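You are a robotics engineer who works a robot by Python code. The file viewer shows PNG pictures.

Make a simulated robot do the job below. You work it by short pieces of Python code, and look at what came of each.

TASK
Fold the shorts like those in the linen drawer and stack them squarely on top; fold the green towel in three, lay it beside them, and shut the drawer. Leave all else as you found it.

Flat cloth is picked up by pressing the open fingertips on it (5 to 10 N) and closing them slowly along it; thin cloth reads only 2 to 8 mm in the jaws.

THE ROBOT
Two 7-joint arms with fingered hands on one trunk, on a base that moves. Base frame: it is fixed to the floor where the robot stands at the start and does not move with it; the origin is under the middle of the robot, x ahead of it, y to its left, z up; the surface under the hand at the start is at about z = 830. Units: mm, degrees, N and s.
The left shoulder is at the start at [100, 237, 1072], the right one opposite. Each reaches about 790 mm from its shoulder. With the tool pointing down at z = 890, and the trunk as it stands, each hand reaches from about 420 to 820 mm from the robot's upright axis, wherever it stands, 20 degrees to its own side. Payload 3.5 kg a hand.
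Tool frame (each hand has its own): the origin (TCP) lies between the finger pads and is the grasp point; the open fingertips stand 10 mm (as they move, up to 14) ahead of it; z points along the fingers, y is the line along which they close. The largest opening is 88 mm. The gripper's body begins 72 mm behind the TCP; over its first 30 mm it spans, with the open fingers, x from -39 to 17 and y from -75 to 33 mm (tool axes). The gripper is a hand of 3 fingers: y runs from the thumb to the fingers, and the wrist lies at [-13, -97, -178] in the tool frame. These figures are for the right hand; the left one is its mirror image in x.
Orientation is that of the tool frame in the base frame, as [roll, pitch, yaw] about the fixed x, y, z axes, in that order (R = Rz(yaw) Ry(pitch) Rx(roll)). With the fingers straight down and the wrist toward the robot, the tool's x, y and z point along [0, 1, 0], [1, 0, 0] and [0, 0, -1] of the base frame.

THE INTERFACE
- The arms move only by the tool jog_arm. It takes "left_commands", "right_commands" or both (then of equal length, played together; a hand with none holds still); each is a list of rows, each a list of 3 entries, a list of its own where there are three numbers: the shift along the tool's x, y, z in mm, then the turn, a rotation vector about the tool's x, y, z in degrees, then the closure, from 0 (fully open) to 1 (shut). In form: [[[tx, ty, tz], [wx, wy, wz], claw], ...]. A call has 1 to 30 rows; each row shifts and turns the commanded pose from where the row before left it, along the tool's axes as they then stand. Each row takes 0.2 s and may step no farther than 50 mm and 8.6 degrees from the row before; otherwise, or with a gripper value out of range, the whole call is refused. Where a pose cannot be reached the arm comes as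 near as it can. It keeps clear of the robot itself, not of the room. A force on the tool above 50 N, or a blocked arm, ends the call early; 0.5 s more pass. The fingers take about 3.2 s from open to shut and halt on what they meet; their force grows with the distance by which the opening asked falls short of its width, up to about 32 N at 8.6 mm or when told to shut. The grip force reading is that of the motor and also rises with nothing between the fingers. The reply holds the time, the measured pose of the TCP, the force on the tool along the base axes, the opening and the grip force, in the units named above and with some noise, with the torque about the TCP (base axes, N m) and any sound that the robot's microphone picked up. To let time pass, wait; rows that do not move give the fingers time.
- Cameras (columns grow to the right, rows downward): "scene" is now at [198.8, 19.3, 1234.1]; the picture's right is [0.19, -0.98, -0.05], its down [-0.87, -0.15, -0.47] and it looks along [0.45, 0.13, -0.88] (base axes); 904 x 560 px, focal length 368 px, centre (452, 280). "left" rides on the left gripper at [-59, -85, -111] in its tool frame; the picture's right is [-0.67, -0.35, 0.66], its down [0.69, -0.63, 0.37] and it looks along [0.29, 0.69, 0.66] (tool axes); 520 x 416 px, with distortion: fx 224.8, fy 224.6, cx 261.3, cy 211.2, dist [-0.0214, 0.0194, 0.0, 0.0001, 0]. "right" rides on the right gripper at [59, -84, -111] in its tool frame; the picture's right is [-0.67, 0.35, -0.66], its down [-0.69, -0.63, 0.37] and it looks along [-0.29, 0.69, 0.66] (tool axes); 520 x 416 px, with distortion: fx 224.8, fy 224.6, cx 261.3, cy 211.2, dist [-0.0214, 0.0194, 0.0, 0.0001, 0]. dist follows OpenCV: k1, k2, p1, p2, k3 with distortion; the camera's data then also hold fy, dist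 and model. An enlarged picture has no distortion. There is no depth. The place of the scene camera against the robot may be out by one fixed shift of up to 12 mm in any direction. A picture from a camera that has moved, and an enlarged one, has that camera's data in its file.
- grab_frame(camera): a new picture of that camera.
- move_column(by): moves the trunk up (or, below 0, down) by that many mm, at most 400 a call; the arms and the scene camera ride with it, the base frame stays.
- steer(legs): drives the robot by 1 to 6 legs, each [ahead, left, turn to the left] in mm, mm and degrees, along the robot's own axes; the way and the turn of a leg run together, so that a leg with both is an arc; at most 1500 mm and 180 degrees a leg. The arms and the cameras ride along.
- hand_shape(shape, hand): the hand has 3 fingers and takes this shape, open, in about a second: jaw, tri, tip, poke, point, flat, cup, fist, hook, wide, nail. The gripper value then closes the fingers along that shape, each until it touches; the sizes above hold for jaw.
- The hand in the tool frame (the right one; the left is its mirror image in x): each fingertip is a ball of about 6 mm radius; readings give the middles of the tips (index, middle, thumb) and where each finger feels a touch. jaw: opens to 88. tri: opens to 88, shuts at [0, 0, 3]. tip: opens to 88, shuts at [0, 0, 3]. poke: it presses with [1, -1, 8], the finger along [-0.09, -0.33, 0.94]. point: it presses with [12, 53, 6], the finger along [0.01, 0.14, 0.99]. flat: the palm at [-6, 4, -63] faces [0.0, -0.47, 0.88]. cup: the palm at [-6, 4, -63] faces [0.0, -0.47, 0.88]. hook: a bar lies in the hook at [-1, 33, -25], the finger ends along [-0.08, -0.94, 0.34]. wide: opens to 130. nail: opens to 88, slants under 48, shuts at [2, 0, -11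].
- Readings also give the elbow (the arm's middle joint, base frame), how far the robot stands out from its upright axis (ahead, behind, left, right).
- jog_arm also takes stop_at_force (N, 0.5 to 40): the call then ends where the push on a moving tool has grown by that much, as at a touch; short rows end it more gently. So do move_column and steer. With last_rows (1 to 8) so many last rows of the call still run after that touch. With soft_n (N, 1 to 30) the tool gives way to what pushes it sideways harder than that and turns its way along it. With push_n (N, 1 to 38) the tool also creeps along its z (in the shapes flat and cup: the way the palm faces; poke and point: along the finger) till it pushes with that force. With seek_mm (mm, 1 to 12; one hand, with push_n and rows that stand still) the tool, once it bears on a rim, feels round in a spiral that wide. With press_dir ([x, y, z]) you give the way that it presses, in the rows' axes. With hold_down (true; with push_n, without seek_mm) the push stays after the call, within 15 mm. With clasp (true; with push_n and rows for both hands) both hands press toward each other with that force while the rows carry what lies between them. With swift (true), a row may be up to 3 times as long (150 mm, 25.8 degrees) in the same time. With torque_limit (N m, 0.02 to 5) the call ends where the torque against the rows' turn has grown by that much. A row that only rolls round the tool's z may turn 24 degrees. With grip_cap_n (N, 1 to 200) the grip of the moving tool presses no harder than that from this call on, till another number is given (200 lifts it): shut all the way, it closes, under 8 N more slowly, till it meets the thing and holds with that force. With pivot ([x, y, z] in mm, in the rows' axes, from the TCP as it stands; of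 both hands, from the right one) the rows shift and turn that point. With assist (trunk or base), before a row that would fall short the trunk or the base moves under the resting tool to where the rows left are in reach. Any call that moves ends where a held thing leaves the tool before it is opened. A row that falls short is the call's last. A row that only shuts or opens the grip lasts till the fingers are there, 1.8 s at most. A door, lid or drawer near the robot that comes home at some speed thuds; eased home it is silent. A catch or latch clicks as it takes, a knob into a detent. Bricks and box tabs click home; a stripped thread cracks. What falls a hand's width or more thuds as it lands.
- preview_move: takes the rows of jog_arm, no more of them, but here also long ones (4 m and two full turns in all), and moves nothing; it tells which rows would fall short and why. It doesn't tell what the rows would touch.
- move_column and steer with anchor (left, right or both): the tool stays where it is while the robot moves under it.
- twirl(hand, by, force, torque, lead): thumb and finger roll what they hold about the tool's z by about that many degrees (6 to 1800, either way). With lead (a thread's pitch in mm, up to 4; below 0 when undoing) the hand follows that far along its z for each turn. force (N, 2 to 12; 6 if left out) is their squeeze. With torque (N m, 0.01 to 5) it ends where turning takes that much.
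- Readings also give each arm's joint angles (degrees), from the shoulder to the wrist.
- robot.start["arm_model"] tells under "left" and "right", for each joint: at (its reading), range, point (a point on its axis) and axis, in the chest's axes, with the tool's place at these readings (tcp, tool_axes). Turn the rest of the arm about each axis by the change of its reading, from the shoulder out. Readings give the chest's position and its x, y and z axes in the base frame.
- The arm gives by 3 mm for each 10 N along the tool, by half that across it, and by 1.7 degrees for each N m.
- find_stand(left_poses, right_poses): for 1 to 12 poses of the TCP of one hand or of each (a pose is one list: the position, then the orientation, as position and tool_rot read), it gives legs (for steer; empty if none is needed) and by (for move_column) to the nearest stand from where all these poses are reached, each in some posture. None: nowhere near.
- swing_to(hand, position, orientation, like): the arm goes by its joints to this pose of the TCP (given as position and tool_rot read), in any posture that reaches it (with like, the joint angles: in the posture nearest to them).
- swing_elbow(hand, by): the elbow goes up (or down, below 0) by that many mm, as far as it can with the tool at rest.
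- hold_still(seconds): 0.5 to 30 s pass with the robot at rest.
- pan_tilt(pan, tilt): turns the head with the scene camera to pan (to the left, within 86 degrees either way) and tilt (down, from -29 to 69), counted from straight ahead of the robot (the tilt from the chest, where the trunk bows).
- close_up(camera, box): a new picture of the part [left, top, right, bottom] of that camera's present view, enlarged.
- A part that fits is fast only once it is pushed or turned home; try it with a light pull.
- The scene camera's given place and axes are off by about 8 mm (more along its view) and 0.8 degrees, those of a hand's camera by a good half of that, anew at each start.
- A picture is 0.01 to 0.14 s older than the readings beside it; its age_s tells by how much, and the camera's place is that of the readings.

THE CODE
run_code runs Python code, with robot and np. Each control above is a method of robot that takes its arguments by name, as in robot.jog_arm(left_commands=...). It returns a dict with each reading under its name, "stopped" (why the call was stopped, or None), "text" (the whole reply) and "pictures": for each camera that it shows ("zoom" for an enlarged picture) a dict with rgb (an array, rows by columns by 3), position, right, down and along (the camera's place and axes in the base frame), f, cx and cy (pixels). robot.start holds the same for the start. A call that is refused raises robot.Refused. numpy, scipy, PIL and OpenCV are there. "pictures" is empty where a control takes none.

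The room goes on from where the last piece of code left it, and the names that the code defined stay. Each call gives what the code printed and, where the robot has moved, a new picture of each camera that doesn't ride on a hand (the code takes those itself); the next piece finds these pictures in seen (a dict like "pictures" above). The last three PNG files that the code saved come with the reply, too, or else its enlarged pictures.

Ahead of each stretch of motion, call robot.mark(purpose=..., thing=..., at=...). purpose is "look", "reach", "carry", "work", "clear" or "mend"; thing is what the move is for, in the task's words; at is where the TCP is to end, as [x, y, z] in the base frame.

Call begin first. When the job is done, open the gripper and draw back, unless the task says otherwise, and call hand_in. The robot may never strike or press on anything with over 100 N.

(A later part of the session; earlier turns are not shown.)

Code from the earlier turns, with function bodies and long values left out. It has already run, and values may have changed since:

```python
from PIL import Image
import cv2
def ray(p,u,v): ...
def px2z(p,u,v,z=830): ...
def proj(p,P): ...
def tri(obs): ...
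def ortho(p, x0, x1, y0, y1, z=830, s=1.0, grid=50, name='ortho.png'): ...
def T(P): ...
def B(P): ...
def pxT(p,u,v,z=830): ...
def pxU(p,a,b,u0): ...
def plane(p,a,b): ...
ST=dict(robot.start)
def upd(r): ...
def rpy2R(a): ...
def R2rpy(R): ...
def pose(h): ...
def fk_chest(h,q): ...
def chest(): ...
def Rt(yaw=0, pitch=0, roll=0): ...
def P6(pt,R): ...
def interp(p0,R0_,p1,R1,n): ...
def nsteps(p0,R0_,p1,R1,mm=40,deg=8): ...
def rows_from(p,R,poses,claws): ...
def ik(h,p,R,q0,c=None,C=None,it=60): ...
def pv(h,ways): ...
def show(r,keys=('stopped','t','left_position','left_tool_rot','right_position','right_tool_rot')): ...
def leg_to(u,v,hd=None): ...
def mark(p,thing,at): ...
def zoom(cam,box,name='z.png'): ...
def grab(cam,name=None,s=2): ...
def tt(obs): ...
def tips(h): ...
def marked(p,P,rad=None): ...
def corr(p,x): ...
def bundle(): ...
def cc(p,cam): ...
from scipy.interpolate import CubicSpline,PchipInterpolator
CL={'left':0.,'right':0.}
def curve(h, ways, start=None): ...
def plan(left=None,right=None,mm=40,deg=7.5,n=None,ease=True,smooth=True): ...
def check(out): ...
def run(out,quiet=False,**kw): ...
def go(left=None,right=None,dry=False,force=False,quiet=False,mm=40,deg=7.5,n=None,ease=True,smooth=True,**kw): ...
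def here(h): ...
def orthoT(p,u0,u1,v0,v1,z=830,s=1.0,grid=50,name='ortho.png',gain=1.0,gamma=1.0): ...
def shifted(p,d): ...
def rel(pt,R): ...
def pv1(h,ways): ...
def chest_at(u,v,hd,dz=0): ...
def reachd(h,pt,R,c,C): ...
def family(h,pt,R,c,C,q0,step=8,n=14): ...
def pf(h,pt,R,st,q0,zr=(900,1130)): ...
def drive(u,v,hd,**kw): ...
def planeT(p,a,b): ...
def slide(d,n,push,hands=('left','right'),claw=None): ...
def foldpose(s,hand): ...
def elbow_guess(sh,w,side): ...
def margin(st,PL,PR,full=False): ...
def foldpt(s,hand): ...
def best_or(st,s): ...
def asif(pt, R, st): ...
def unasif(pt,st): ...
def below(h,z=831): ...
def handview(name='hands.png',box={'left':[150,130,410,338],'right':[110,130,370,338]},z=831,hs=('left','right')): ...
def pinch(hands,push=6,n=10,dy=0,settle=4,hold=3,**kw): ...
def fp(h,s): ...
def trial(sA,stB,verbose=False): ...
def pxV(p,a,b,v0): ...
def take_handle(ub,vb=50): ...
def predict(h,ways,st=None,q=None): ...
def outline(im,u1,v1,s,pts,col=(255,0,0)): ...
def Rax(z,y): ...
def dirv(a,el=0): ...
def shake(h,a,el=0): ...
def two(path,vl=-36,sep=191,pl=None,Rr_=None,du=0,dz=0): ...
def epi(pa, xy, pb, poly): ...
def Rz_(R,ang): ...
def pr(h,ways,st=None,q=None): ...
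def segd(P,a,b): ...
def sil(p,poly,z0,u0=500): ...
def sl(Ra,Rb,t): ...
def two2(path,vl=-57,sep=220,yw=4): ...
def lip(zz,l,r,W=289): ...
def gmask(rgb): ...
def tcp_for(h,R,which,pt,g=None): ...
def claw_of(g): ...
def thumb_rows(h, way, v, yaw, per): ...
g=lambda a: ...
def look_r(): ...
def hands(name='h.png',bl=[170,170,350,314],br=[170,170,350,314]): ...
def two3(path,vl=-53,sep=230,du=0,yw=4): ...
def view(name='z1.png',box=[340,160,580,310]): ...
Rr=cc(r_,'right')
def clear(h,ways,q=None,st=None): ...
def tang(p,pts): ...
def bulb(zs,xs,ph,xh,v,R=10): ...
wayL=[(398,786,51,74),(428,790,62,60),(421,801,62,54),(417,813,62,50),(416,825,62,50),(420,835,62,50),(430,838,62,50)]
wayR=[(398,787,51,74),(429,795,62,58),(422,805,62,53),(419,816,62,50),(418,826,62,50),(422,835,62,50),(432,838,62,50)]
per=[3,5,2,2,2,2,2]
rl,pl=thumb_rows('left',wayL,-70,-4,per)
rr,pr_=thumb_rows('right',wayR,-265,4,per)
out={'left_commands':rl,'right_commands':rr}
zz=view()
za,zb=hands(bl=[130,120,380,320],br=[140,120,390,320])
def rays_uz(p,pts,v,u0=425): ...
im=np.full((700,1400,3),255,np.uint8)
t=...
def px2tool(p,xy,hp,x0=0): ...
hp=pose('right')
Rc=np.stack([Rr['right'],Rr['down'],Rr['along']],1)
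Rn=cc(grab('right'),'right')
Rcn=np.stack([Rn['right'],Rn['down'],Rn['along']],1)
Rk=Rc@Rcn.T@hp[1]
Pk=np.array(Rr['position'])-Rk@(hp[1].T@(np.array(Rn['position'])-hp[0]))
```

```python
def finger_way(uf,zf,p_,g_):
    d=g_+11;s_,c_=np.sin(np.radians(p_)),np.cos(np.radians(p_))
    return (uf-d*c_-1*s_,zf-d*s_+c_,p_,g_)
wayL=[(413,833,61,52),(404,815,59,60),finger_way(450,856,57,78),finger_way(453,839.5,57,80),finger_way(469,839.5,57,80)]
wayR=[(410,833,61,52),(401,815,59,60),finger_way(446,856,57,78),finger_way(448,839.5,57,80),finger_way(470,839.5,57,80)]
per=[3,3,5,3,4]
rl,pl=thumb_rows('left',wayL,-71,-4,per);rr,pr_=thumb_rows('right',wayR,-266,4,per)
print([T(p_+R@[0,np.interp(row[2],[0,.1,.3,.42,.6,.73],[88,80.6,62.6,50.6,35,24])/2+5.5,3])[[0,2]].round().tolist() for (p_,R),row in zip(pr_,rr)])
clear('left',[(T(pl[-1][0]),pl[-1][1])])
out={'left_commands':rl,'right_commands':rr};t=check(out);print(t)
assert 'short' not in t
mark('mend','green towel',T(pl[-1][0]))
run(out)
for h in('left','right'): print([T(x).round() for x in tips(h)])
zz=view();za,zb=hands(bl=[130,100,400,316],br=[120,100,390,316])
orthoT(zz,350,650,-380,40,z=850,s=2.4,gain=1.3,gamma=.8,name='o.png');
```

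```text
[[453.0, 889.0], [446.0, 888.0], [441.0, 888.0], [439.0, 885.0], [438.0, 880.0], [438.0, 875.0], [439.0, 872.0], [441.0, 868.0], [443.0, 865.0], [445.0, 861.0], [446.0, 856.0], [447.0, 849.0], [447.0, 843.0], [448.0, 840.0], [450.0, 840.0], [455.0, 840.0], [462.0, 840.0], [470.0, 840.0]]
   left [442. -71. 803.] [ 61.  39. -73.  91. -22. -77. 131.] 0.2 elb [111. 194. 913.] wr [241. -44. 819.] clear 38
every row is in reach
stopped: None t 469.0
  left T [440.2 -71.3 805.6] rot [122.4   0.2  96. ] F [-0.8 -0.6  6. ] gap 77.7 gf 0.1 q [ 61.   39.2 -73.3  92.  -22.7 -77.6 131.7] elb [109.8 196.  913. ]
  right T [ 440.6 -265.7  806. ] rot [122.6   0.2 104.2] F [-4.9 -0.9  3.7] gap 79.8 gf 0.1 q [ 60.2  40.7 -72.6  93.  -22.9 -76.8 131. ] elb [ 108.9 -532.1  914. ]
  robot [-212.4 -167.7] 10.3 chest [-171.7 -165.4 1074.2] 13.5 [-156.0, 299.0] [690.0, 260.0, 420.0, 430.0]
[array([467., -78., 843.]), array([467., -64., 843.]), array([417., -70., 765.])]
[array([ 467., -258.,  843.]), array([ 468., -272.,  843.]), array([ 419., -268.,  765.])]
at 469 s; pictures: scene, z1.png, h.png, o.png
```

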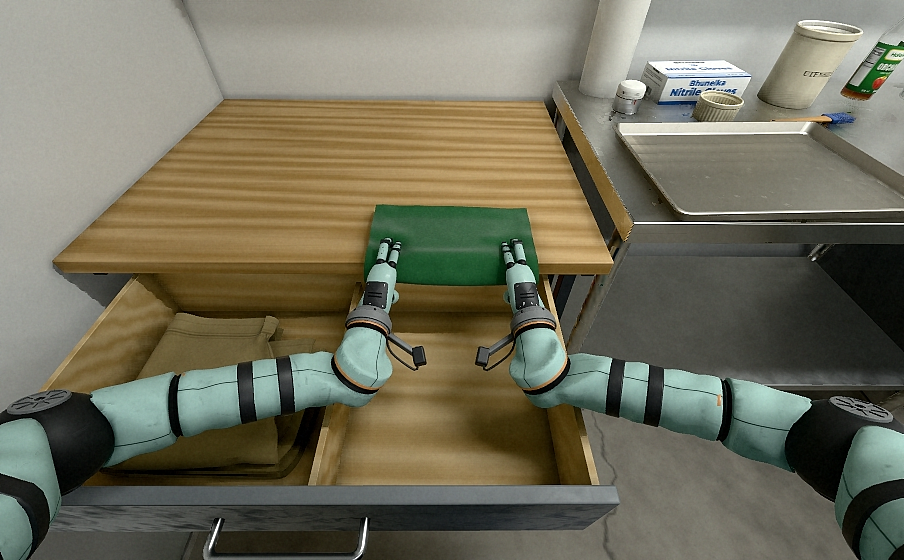

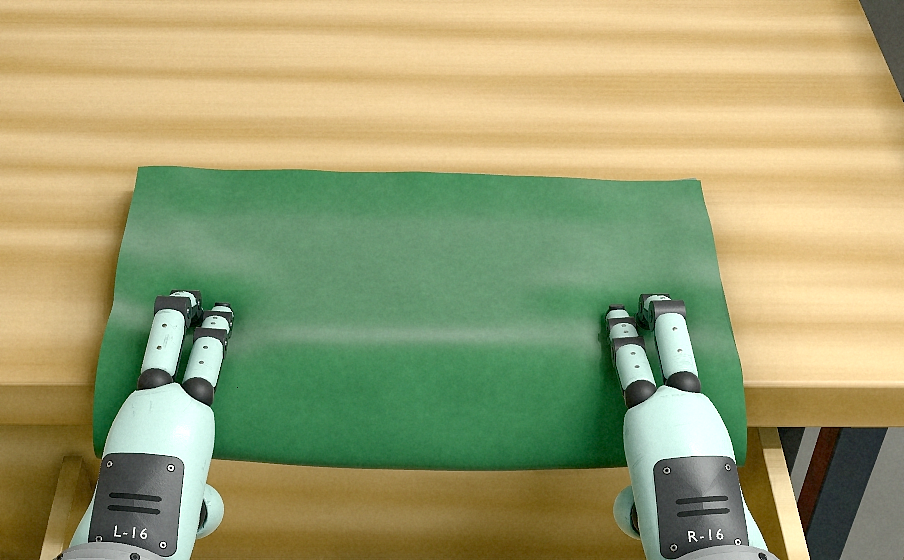

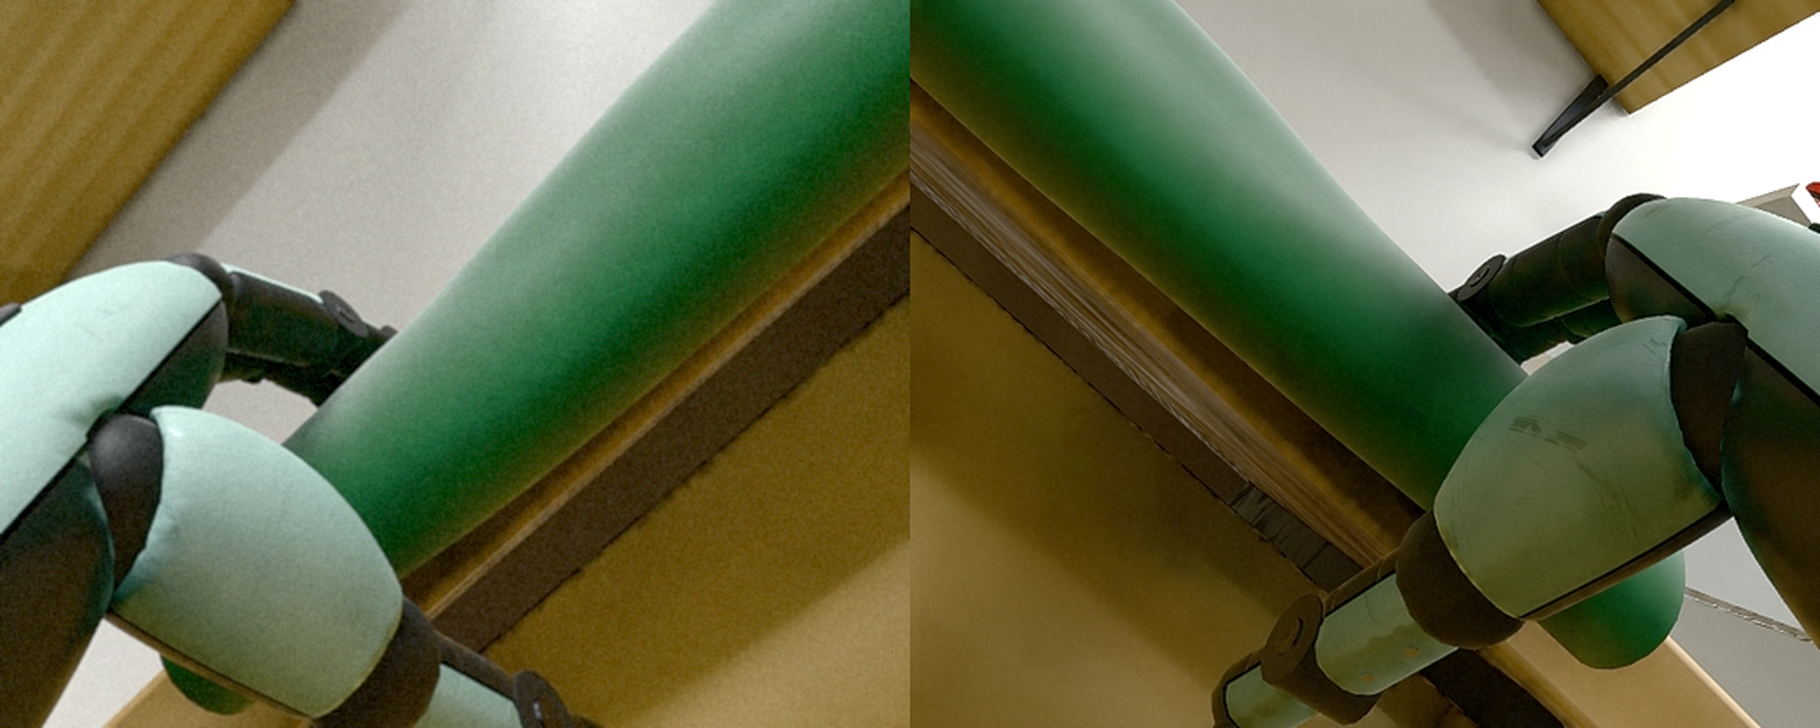

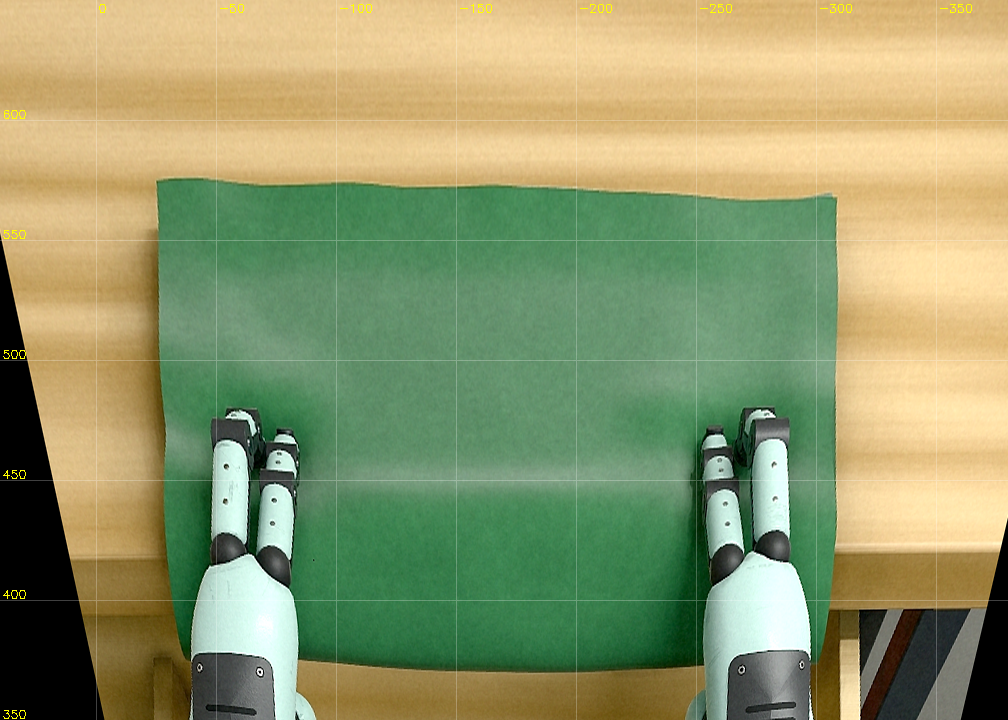

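```python
print(bulb(zz,[(100,457),(215,460),(270,464),(340,467)],za,np.array([(405,575),(520,485),(680,355),(905,175)])/1.75,-75,R=11))
print(bulb(zz,[(740,465),(622,467),(560,469),(480,470)],zb,np.array([(520,505),(400,415),(250,295),(60,135)])/1.75,-262,R=11))
for h in('left','right'): print(h,ST[h+'_fingertips'])
```

```text
z at u=410 811 [ -27.  -78. -102. -133.]
   z at u=410 807 [ -70.  -94. -124. -161.]
[418.4 818.2]
   z at u=410 809 [-312. -259. -232. -196.]
   z at u=410 808 [-266. -242. -213. -181.]
[414.8 820. ]
left [[-4.6, 45.9, 3.2], [9.1, 45.5, 2.6], [-0.1, -46.2, 2.1]]
right [[5.6, 45.7, 3.1], [-8.6, 46.2, 2.8], [-0.3, -46.7, 3.6]]
at 469 s; pictures: none, as the robot has not moved
```

```python
def tcp_rows(h,way,v,yaw,per,dz0=0):
    p0,R0=pose(h);p=T(p0);pit0=np.degrees(np.arcsin(np.hypot(*R0[:2,2])))
    W=np.array([(p[0],p[2],pit0,ST[h+'_finger_gap'])]+list(way),float);k=np.r_[0,np.cumsum(per)]
    X=PchipInterpolator(k,W)(np.arange(1,k[-1]+1));poses=[(B([u,v,z]),Rt(yaw,pt)) for u,z,pt,g_ in X]
    rows=rows_from(p0,R0,poses,[claw_of(x[3]) for x in X]);rows[0][0]=(np.array(rows[0][0])+R0.T@np.array([0,0,dz0])).tolist()
    for (p_,R),x in zip(poses,X):
        if h=='left': print(T(p_)[[0,2]].round(),'finger',T(p_+R@[0,x[3]/2+5.5,3])[[0,2]].round(),'thumb',T(p_+R@[0,-x[3]/2-5.5,2])[[0,2]].round())
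    return rows
per=[4,2,2,2,2]
rl=tcp_rows('left',[(451,820,62,59),(443,827,62,61),(441,840,62,60),(441,853,62,58),(441.5,863,62,57)],-71,-4,per,2)
rr=tcp_rows('right',[(449,821,62,59),(442,828,62,61),(440,841,62,60),(440,853,62,58),(441,863,62,57)],-266,4,per,2)
out={'left_commands':rl,'right_commands':rr};t=check(out);print(t)
assert 'short' not in t
mark('reach','green towel',[441,-71,863])
run(out)
for h in('left','right'): print([T(x).round() for x in tips(h)])
zz=view();za,zb=hands(bl=[130,120,380,320],br=[140,120,390,320])
orthoT(zz,350,650,-380,40,z=850,s=2.4,gain=1.3,gamma=.8,name='o.png');
```

```text
[446. 809.] finger [469. 843.] thumb [427. 773.]
[449. 813.] finger [470. 844.] thumb [433. 779.]
[451. 816.] finger [470. 846.] thumb [436. 784.]
[451. 820.] finger [470. 849.] thumb [436. 788.]
[447. 823.] finger [467. 853.] thumb [433. 791.]
[443. 827.] finger [463. 857.] thumb [428. 794.]
[442. 833.] finger [461. 863.] thumb [427. 800.]
[441. 840.] finger [460. 870.] thumb [426. 808.]
[441. 847.] finger [460. 876.] thumb [426. 815.]
[441. 853.] finger [460. 882.] thumb [427. 822.]
[441. 858.] finger [460. 887.] thumb [427. 827.]
[442. 863.] finger [460. 892.] thumb [427. 832.]
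every row is in reach
stopped: None t 472.2
  left T [443.8 -71.7 862.3] rot [118.6  -0.2  96.1] F [ 1.6  0.4 -1.4] gap 57.1 gf 0.1 q [ 63.4  42.4 -70.4  98.7 -20.2 -79.8 127.7] elb [116.8 206.8 931. ]
  right T [ 443.  -266.9  861.6] rot [118.6  -0.1 103.9] F [-1.4  0.2 -4.2] gap 57.8 gf 0.1 q [ 62.   43.7 -69.3  99.7 -20.9 -79.4 127.7] elb [ 112.9 -544.   930. ]
  robot [-212.4 -167.7] 10.3 chest [-168.5 -165.4 1073.7] 13.7 [-156.0, 299.0] [690.0, 260.0, 430.0, 440.0]
[array([463., -79., 892.]), array([464., -64., 891.]), array([429., -71., 830.])]
[array([ 462., -260.,  890.]), array([ 462., -275.,  890.]), array([ 429., -267.,  829.])]
at 472 s; pictures: scene, z1.png, h.png, o.png
```

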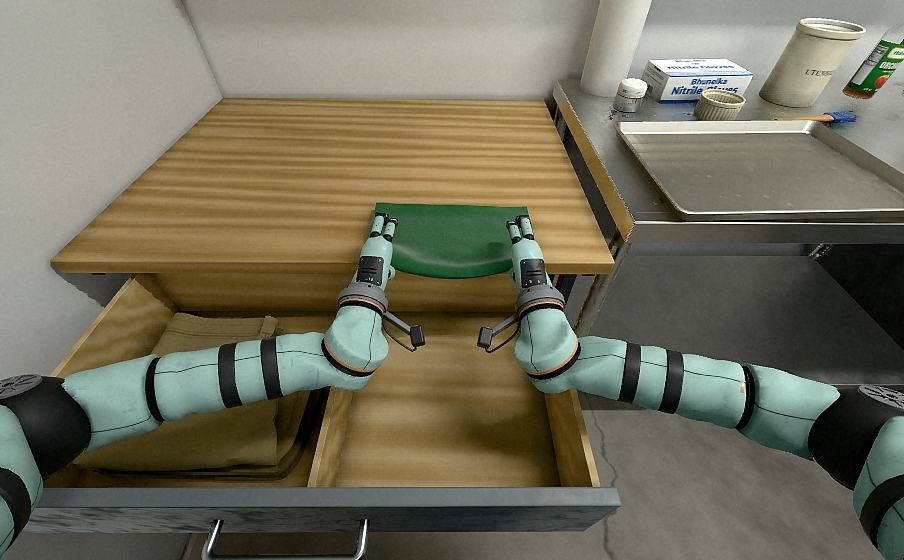

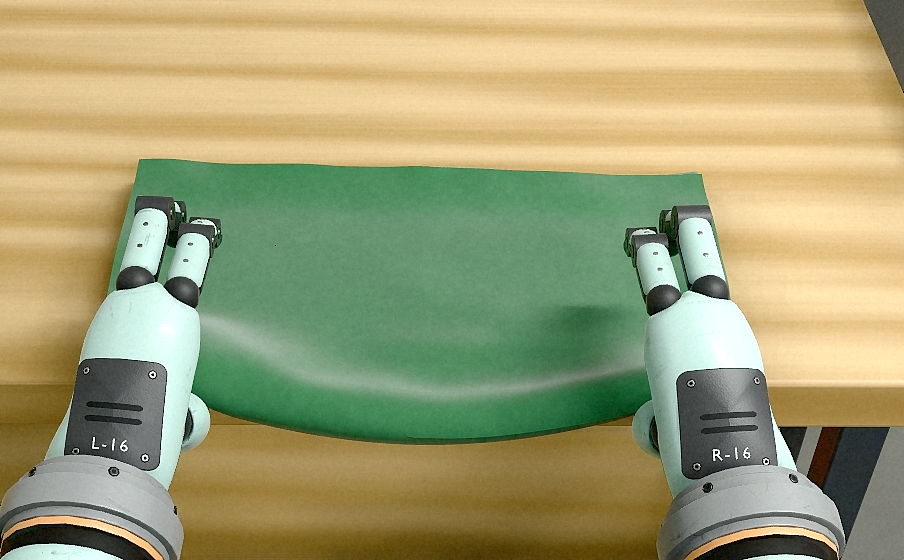

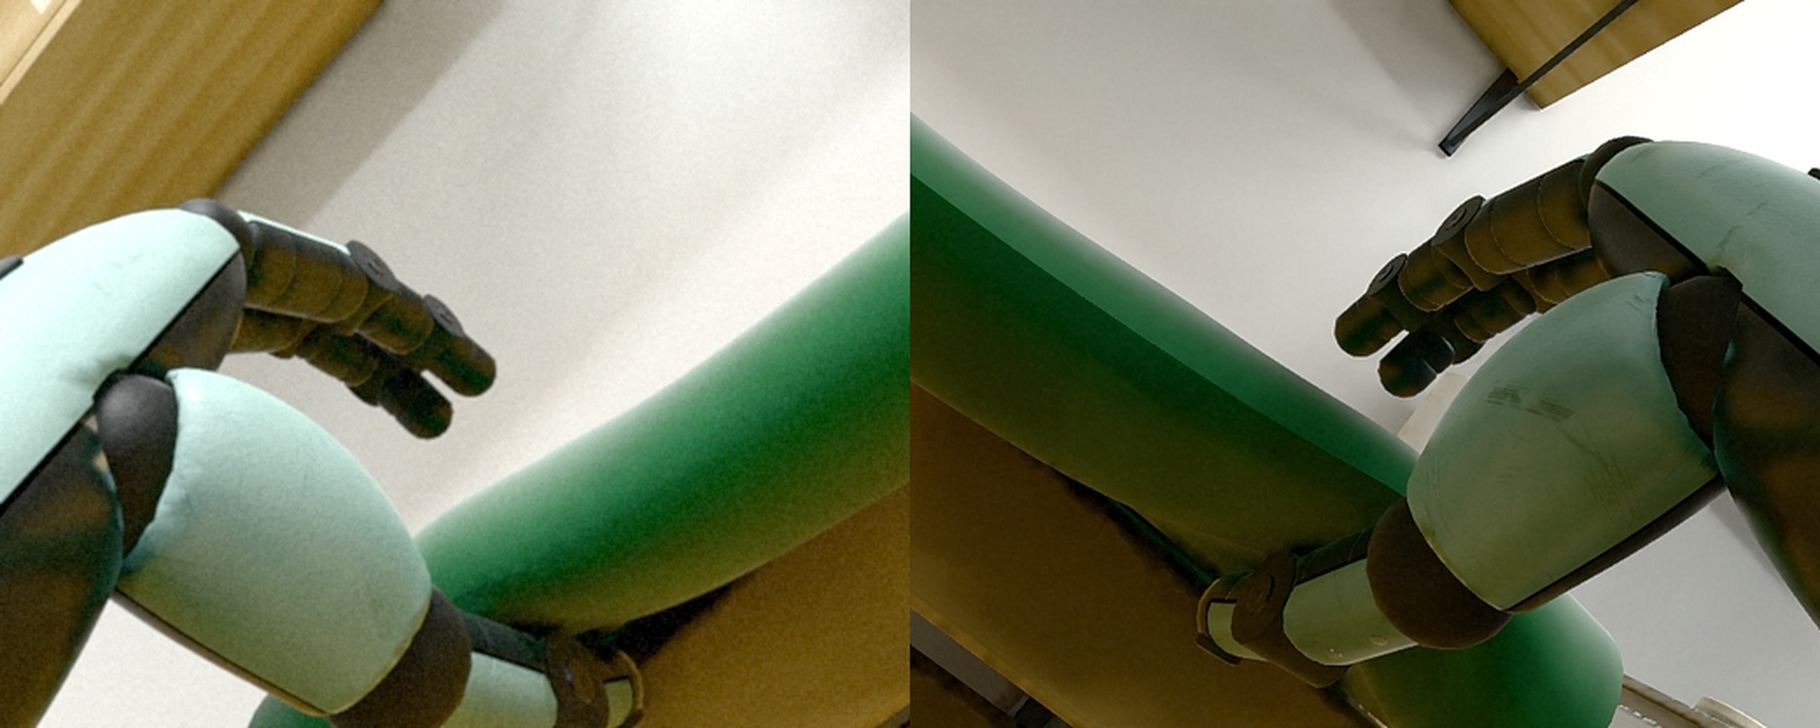

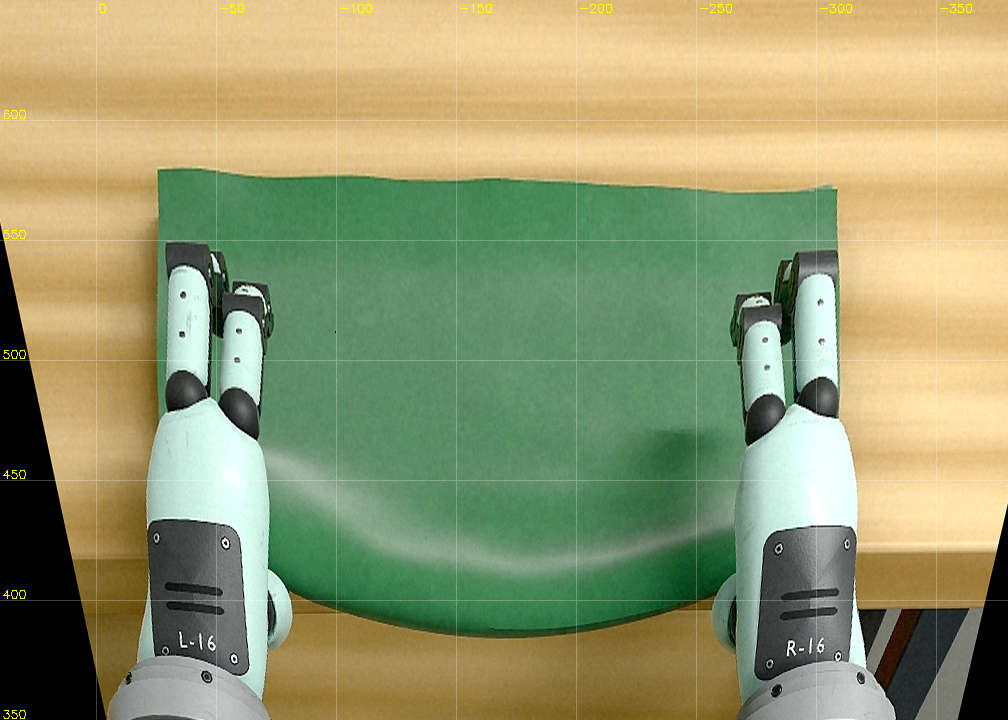

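```python
out={}
for h,tg in(('left',[442,-71.7,851]),('right',[441,-266.9,850.5])):
    p0,R0=pose(h);d=R0.T@(B(tg)-p0);cs=np.linspace(CL[h],1,11)[1:];w=np.array([.03,.05,.08,.1,.12,.13,.13,.13,.12,.11])
    out[h+'_commands']=[[(d*x).tolist(),[0,0,0],float(c_)] for x,c_ in zip(w,cs)]+[[[0,0,0],[0,0,0],1.0]]*3
mark('work','green towel',[442,-72,851])
run(out);print(ST['left_fingertips'],ST['right_fingertips'])
zz=view();za,zb=hands(bl=[130,120,380,320],br=[140,120,390,320])
```

```text
stopped: None t 476.3
  left T [442.4 -70.7 851.1] rot [118.6  -0.2  96. ] F [ 2.3 -0.9  0.7] gap 0.0 gf 31.8 q [ 62.4  41.8 -70.8  97.6 -22.  -79.5 128.8] elb [113.5 205.4 926. ]
  right T [ 441.5 -267.   850.5] rot [118.6  -0.1 104. ] F [-1.5  0.3 -1.4] gap 0.0 gf 32.0 q [ 61.7  43.2 -70.7  98.5 -22.  -79.9 129.6] elb [ 112.3 -541.9  927. ]
  robot [-212.4 -167.7] 10.3 chest [-168.4 -165.3 1073.6] 13.7 [-156.0, 299.0] [670.0, 260.0, 430.0, 440.0]
  >> left_mean force: [2.28, -0.49, 0.8]
  >> right_mean force: [-1.44, -0.01, -1.28]
[[-5.2, 5.0, 2.6], [8.2, 5.1, 4.2], [1.9, -11.9, 3.4]] [[4.7, 2.6, 3.0], [-8.3, 3.4, 4.1], [0.0, -11.8, 2.7]]
at 476 s; pictures: scene, z1.png, h.png
```

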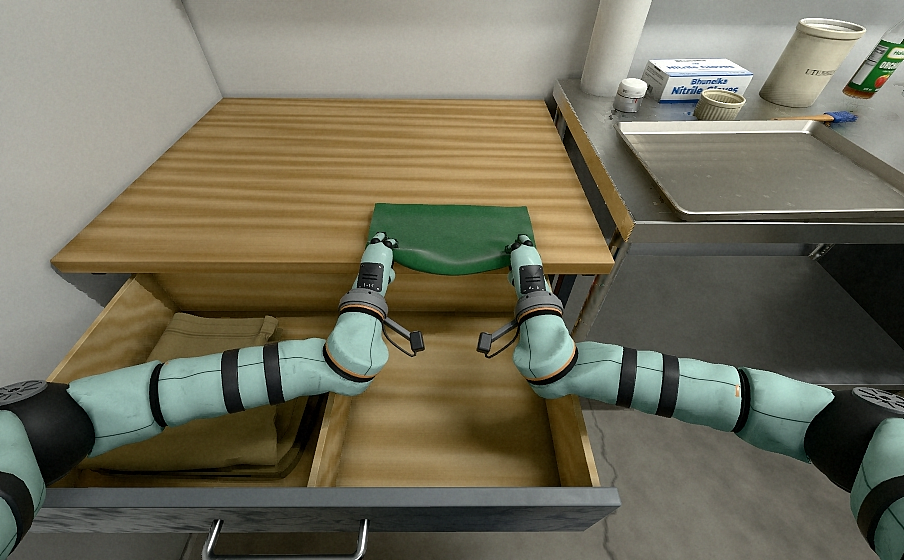

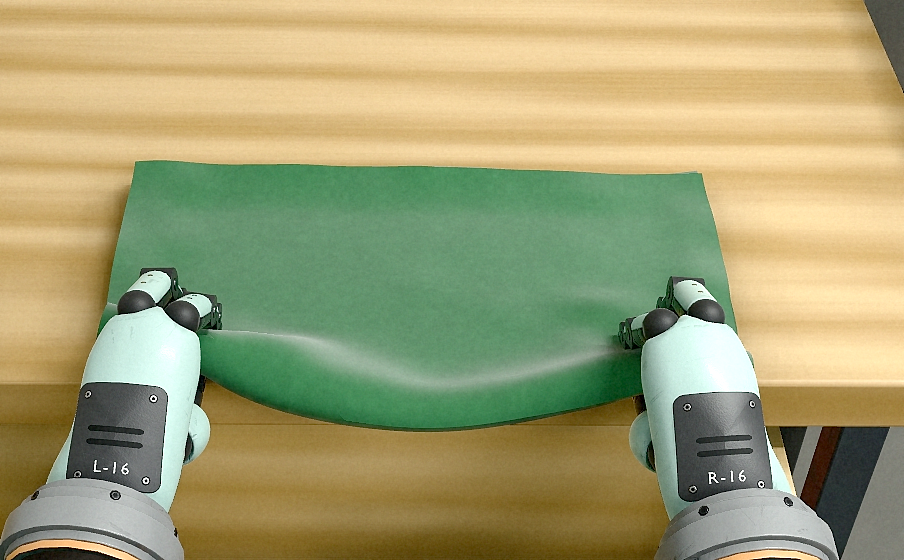

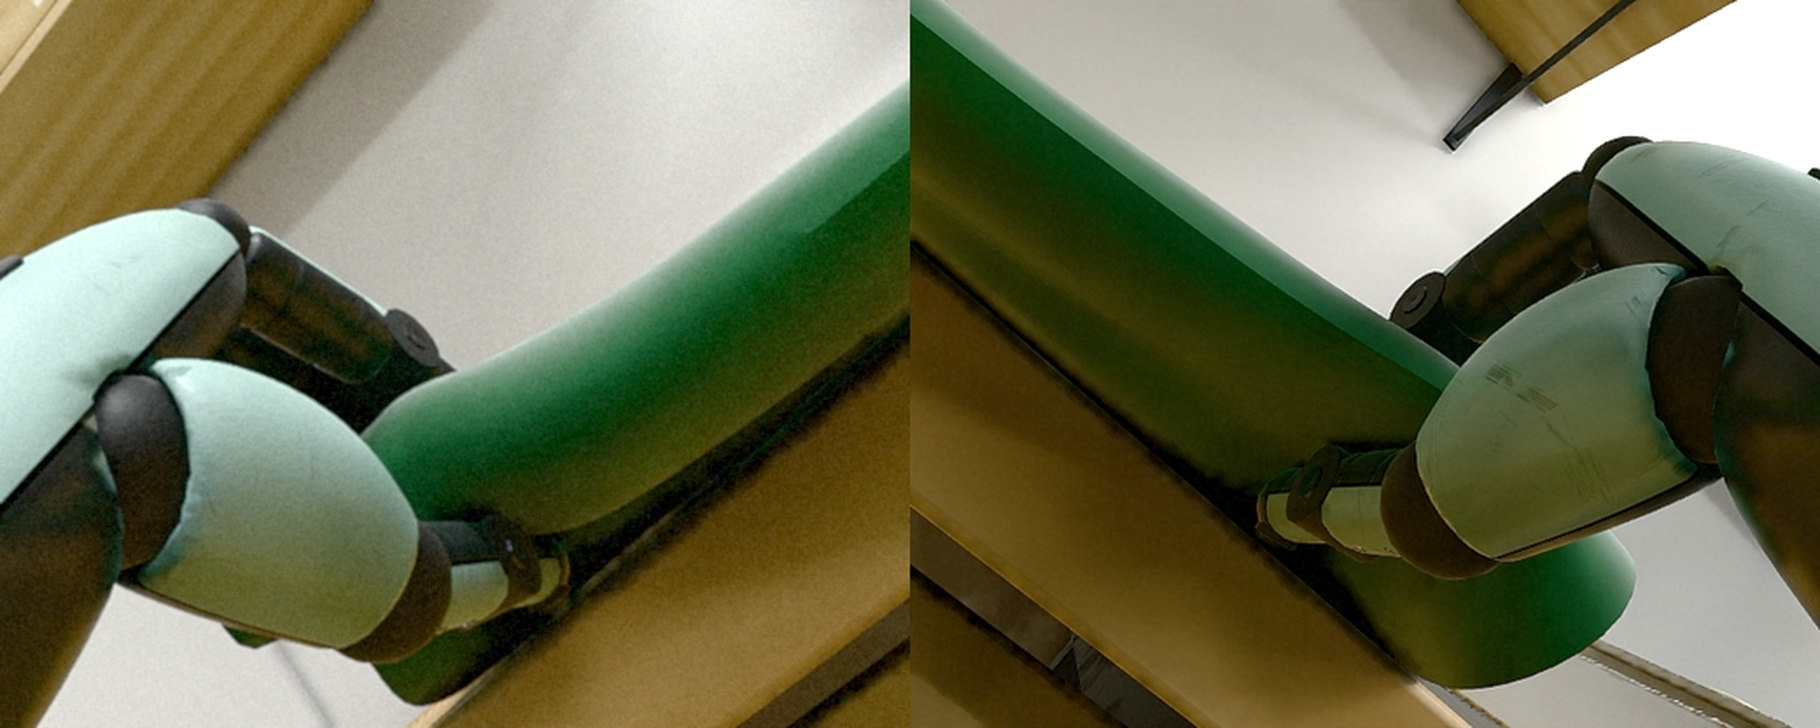

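```python
DF=93
P1=[(426,893,54),(407,942,45),(392,972,40),(385,945,38),(387,885,37)]
P2_=[(392,830,36),(394,803,33),(366,773,25),(328,733,16),(296,694,10),(282,674,8)]
P3=[(258,680,0),(262,780,0),(275,880,5)]
WL,WR=two3(P1+P2_+P3,vl=-71,sep=198)
clear('left',WL);clear('right',WR)
go(WL,WR,mm=35,dry=True)
```

```text
left [426. -71. 893.] [ 65.  46. -66. 108.  -4. -82. 118.] 0.0 elb [119. 220. 950.] wr [227. -44. 919.] clear 66
   left [407. -71. 942.] [ 70.  50. -59. 117.  19. -89. 109.] 0.0 elb [127. 229. 981.] wr [214. -45. 999.] clear 96
   left [392. -71. 972.] [ 73.  51. -55. 121.  33. -96. 106.] 0.0 elb [ 133.  229. 1000.] wr [ 205.  -45. 1046.] clear 126
   left [385. -71. 945.] [ 71.  50. -56. 121.  32. -96. 107.] 0.2 elb [129. 230. 988.] wr [ 200.  -45. 1026.] clear 127
   left [387. -71. 885.] [ 66.  48. -61. 117.  23. -90. 109.] 0.0 elb [119. 229. 963.] wr [204. -45. 969.] clear 101
   left [392. -71. 830.] [ 63.  46. -65. 111.  14. -84. 111.] 0.0 elb [112. 223. 942.] wr [210. -46. 917.] clear 80
   left [394. -71. 803.] [ 63.  45. -67. 108.  15. -82. 111.] 0.0 elb [112. 219. 937.] wr [217. -46. 899.] clear 73
   left [366. -71. 773.] [ 61.  45. -67. 110.  22. -84. 109.] 0.0 elb [107. 221. 930.] wr [204. -47. 893.] clear 65
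   left [328. -71. 733.] [ 58.  44. -68. 111.  29. -87. 109.] 0.2 elb [ 98. 222. 919.] wr [187. -48. 877.] clear 49
   left [296. -71. 694.] [ 56.  43. -70. 111.  31. -87. 109.] 0.1 elb [ 88. 221. 904.] wr [171. -50. 852.] clear 26
   left [282. -71. 674.] [ 54.  42. -72. 110.  30. -86. 110.] 0.1 elb [ 82. 219. 896.] wr [162. -50. 837.] clear 11
   left [258. -71. 680.] [ 55.  43. -70. 113.  43. -91. 108.] 0.0 elb [ 86. 222. 903.] wr [162. -52. 858.] clear 19
   left [262. -71. 780.] [  63.   48.  -62.  124.   62. -106.  113.] 0.0 elb [110. 230. 947.] wr [166. -52. 958.] clear 38
   left [275. -71. 880.] [  73.   51.  -56.  129.   77. -116.  118.] 0.0 elb [ 132.  231. 1001.] wr [ 164.  -51. 1049.] clear 91
   right [ 426. -269.  893.] [ 65.  48. -66. 109.  -4. -82. 119.] 0.0 elb [ 117. -559.  954.] wr [ 227. -296.  919.] clear 76
   right [ 407. -269.  942.] [ 70.  52. -60. 118.  19. -89. 109.] 0.0 elb [ 125. -568.  987.] wr [ 214. -295.  999.] clear 117
   right [ 392. -269.  972.] [ 73.  53. -55. 122.  34. -95. 107.] 0.0 elb [ 131. -569. 1006.] wr [ 205. -295. 1046.] clear 170
   right [ 385. -269.  945.] [ 71.  53. -57. 122.  32. -95. 108.] 0.2 elb [ 127. -570.  995.] wr [ 200. -295. 1026.] clear 174
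   right [ 387. -269.  885.] [ 66.  51. -62. 118.  23. -90. 110.] 0.0 elb [ 118. -568.  968.] wr [ 204. -294.  969.] clear 132
   right [ 392. -269.  830.] [ 63.  48. -66. 112.  14. -84. 112.] 0.0 elb [ 111. -562.  947.] wr [ 210. -294.  917.] clear 95
   right [ 394. -269.  803.] [ 63.  47. -67. 109.  15. -81. 112.] 0.0 elb [ 111. -558.  941.] wr [ 217. -294.  899.] clear 85
   right [ 366. -269.  773.] [ 61.  47. -68. 111.  22. -84. 110.] 0.0 elb [ 106. -560.  936.] wr [ 204. -293.  893.] clear 75
   right [ 328. -269.  733.] [ 59.  46. -69. 112.  29. -86. 110.] 0.2 elb [  98. -561.  924.] wr [ 187. -291.  877.] clear 54
   right [ 296. -269.  694.] [ 56.  45. -71. 112.  31. -86. 110.] 0.1 elb [  89. -559.  910.] wr [ 171. -290.  852.] clear 28
   right [ 282. -269.  674.] [ 54.  45. -72. 111.  30. -86. 110.] 0.1 elb [  83. -558.  902.] wr [ 162. -290.  837.] clear 13
   right [ 258. -269.  680.] [ 55.  45. -71. 114.  43. -90. 109.] 0.0 elb [  87. -561.  909.] wr [ 162. -288.  858.] clear 21
   right [ 262. -269.  780.] [  63.   50.  -63.  125.   62. -104.  113.] 0.0 elb [ 110. -570.  956.] wr [ 166. -288.  958.] clear 40
   right [ 275. -269.  880.] [  74.   54.  -57.  130.   77. -114.  118.] 0.0 elb [ 130. -572. 1011.] wr [ 164. -289. 1049.] clear 124
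25 rows: every row is in reach
at 476 s; pictures: scene
```

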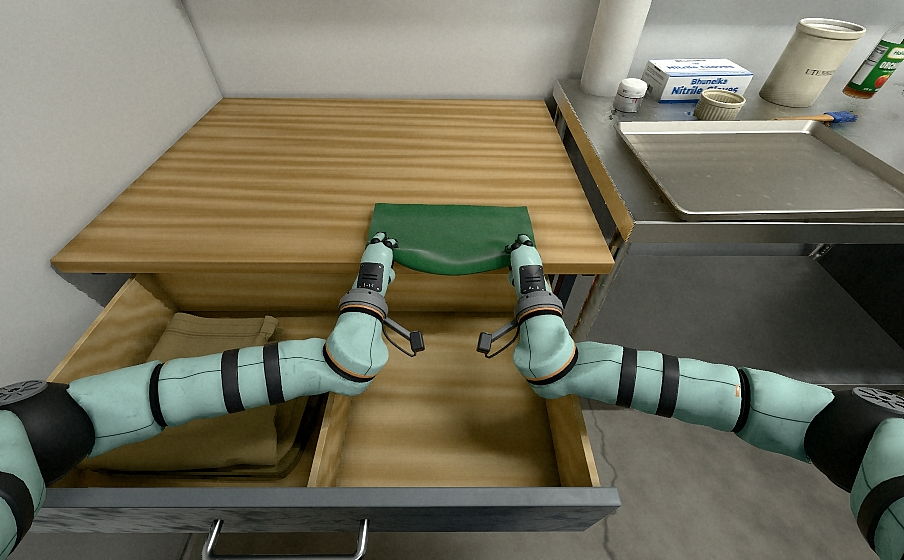

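```python
WL,WR=two3([(426,893,54),(407,942,45),(396,966,41)],vl=-70,sep=199)
mark('carry','green towel',[282,-70,674])
go(WL,WR,mm=13,deg=5)
zz=view(box=[330,170,590,330])
l=grab('left'); r_=grab('right')
Image.fromarray(np.clip(255*(np.hstack([l['rgb'],r_['rgb']])/255*1.3)**.75,0,255).astype(np.uint8)).resize((1820,728),Image.LANCZOS).save('h.png')
print(ST['left_fingertips'],ST['right_fingertips'])
```

```text
stopped: None t 479.3
  left T [394.9 -70.  966.7] rot [138.7  -0.1  95.9] F [ 0.9 -1.1 -0.6] gap 0.0 gf 31.7 q [ 73.2  51.4 -56.3 121.6  30.9 -95.2 107.3] elb [ 131.6  232.6 1001. ]
  right T [ 395.8 -268.5  966.3] rot [139.   -0.1 104.3] F [-0.6  0.6 -3.3] gap 0.0 gf 31.9 q [ 72.7  53.5 -55.9 122.3  31.3 -94.1 107.4] elb [ 129.6 -570.3 1005. ]
  robot [-212.4 -167.7] 10.3 chest [-168.4 -165.3 1073.4] 13.7 [-156.0, 299.0] [630.0, 260.0, 460.0, 470.0]
[[-5.2, 5.0, 2.6], [10.3, 4.7, 3.7], [1.9, -11.9, 3.4]] [[4.7, 2.6, 3.0], [-9.0, 3.1, 4.5], [0.0, -11.8, 2.7]]
at 480 s; pictures: scene, z1.png, h.png
```

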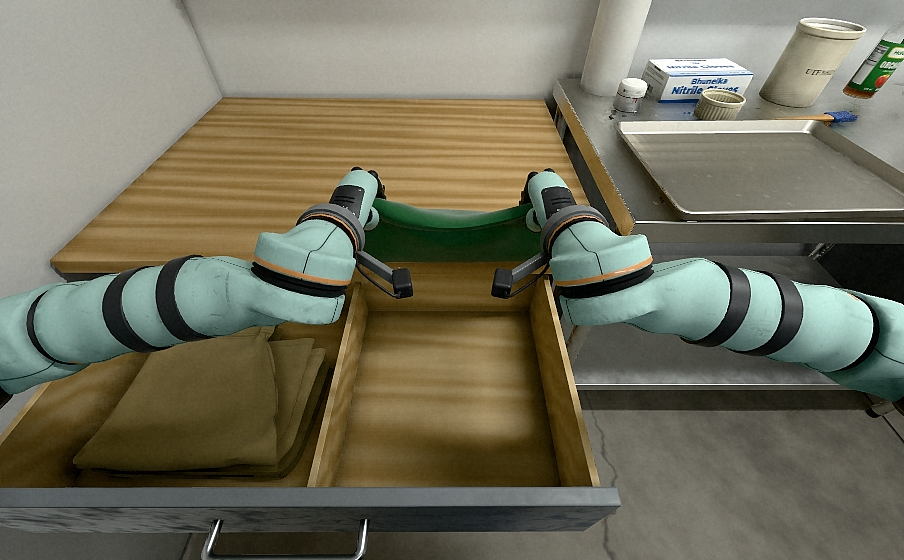

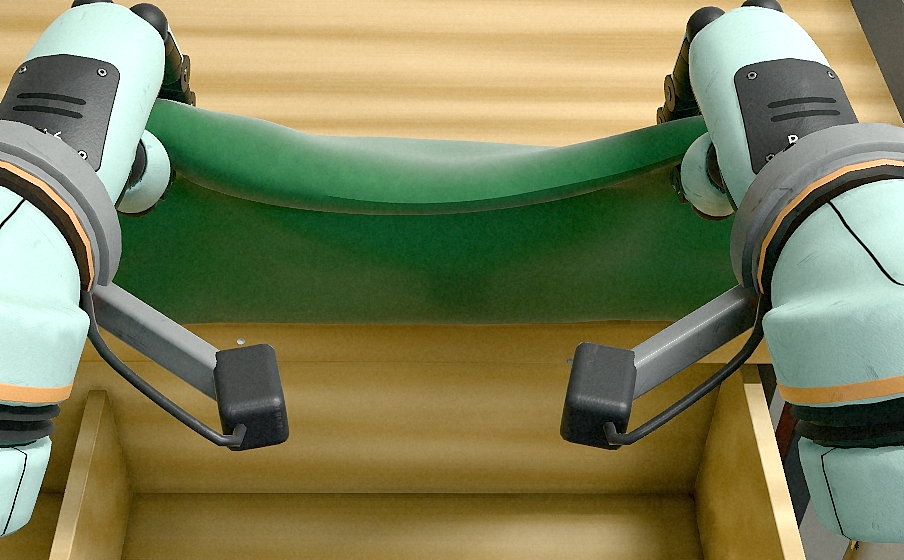

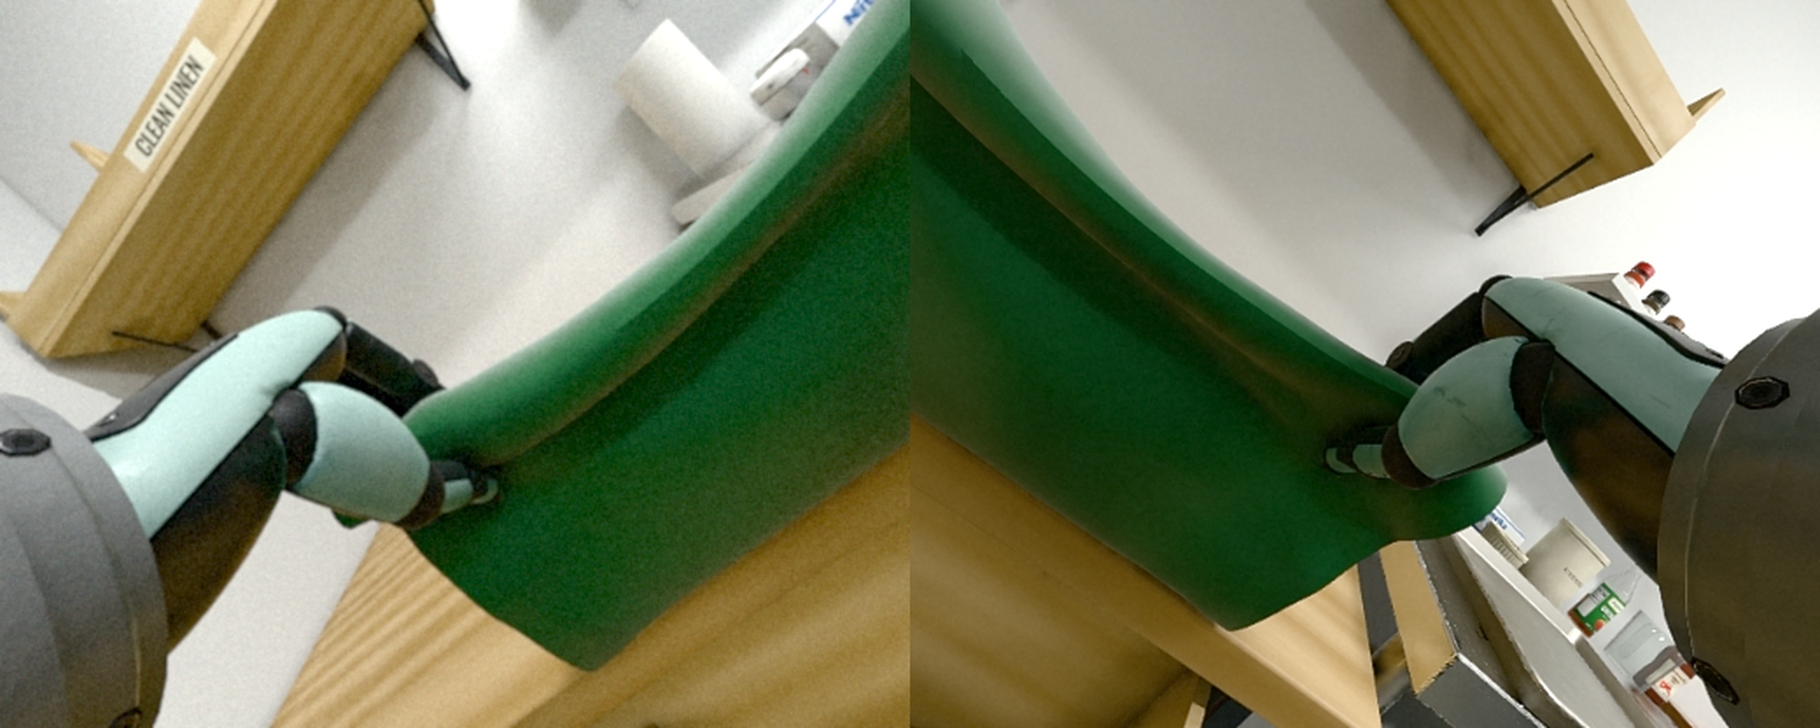

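```python
WL,WR=two3([(383,964,37),(377,935,34),(380,880,33),(388,825,32)],vl=-68,sep=204)
go(WL,WR,mm=13,deg=5)
zz=view(box=[330,220,600,390])
l=grab('left'); r_=grab('right')
Image.fromarray(np.clip(255*(np.hstack([l['rgb'],r_['rgb']])/255*1.3)**.75,0,255).astype(np.uint8)).resize((1820,728),Image.LANCZOS).save('h.png')
```

```text
stopped: None t 483.2
  left T [387.6 -68.8 825.2] rot [148.2   0.2  95.8] F [ 0.2 -3.8  0.3] gap 0.0 gf 32.0 q [ 63.6  47.  -64.7 112.8  20.4 -85.5 109.4] elb [112.3 226.9 948. ]
  right T [ 387.5 -271.6  825.6] rot [147.8  -0.1 103.9] F [-1.1  3.7  0. ] gap 0.0 gf 32.1 q [ 62.5  48.9 -64.1 113.9  19.7 -85.1 109.7] elb [ 109.2 -564.7  949. ]
  robot [-212.4 -167.7] 10.3 chest [-168.8 -165.3 1074.3] 13.7 [-156.0, 299.0] [620.0, 260.0, 450.0, 460.0]
at 485 s; pictures: scene, z1.png, h.png
```

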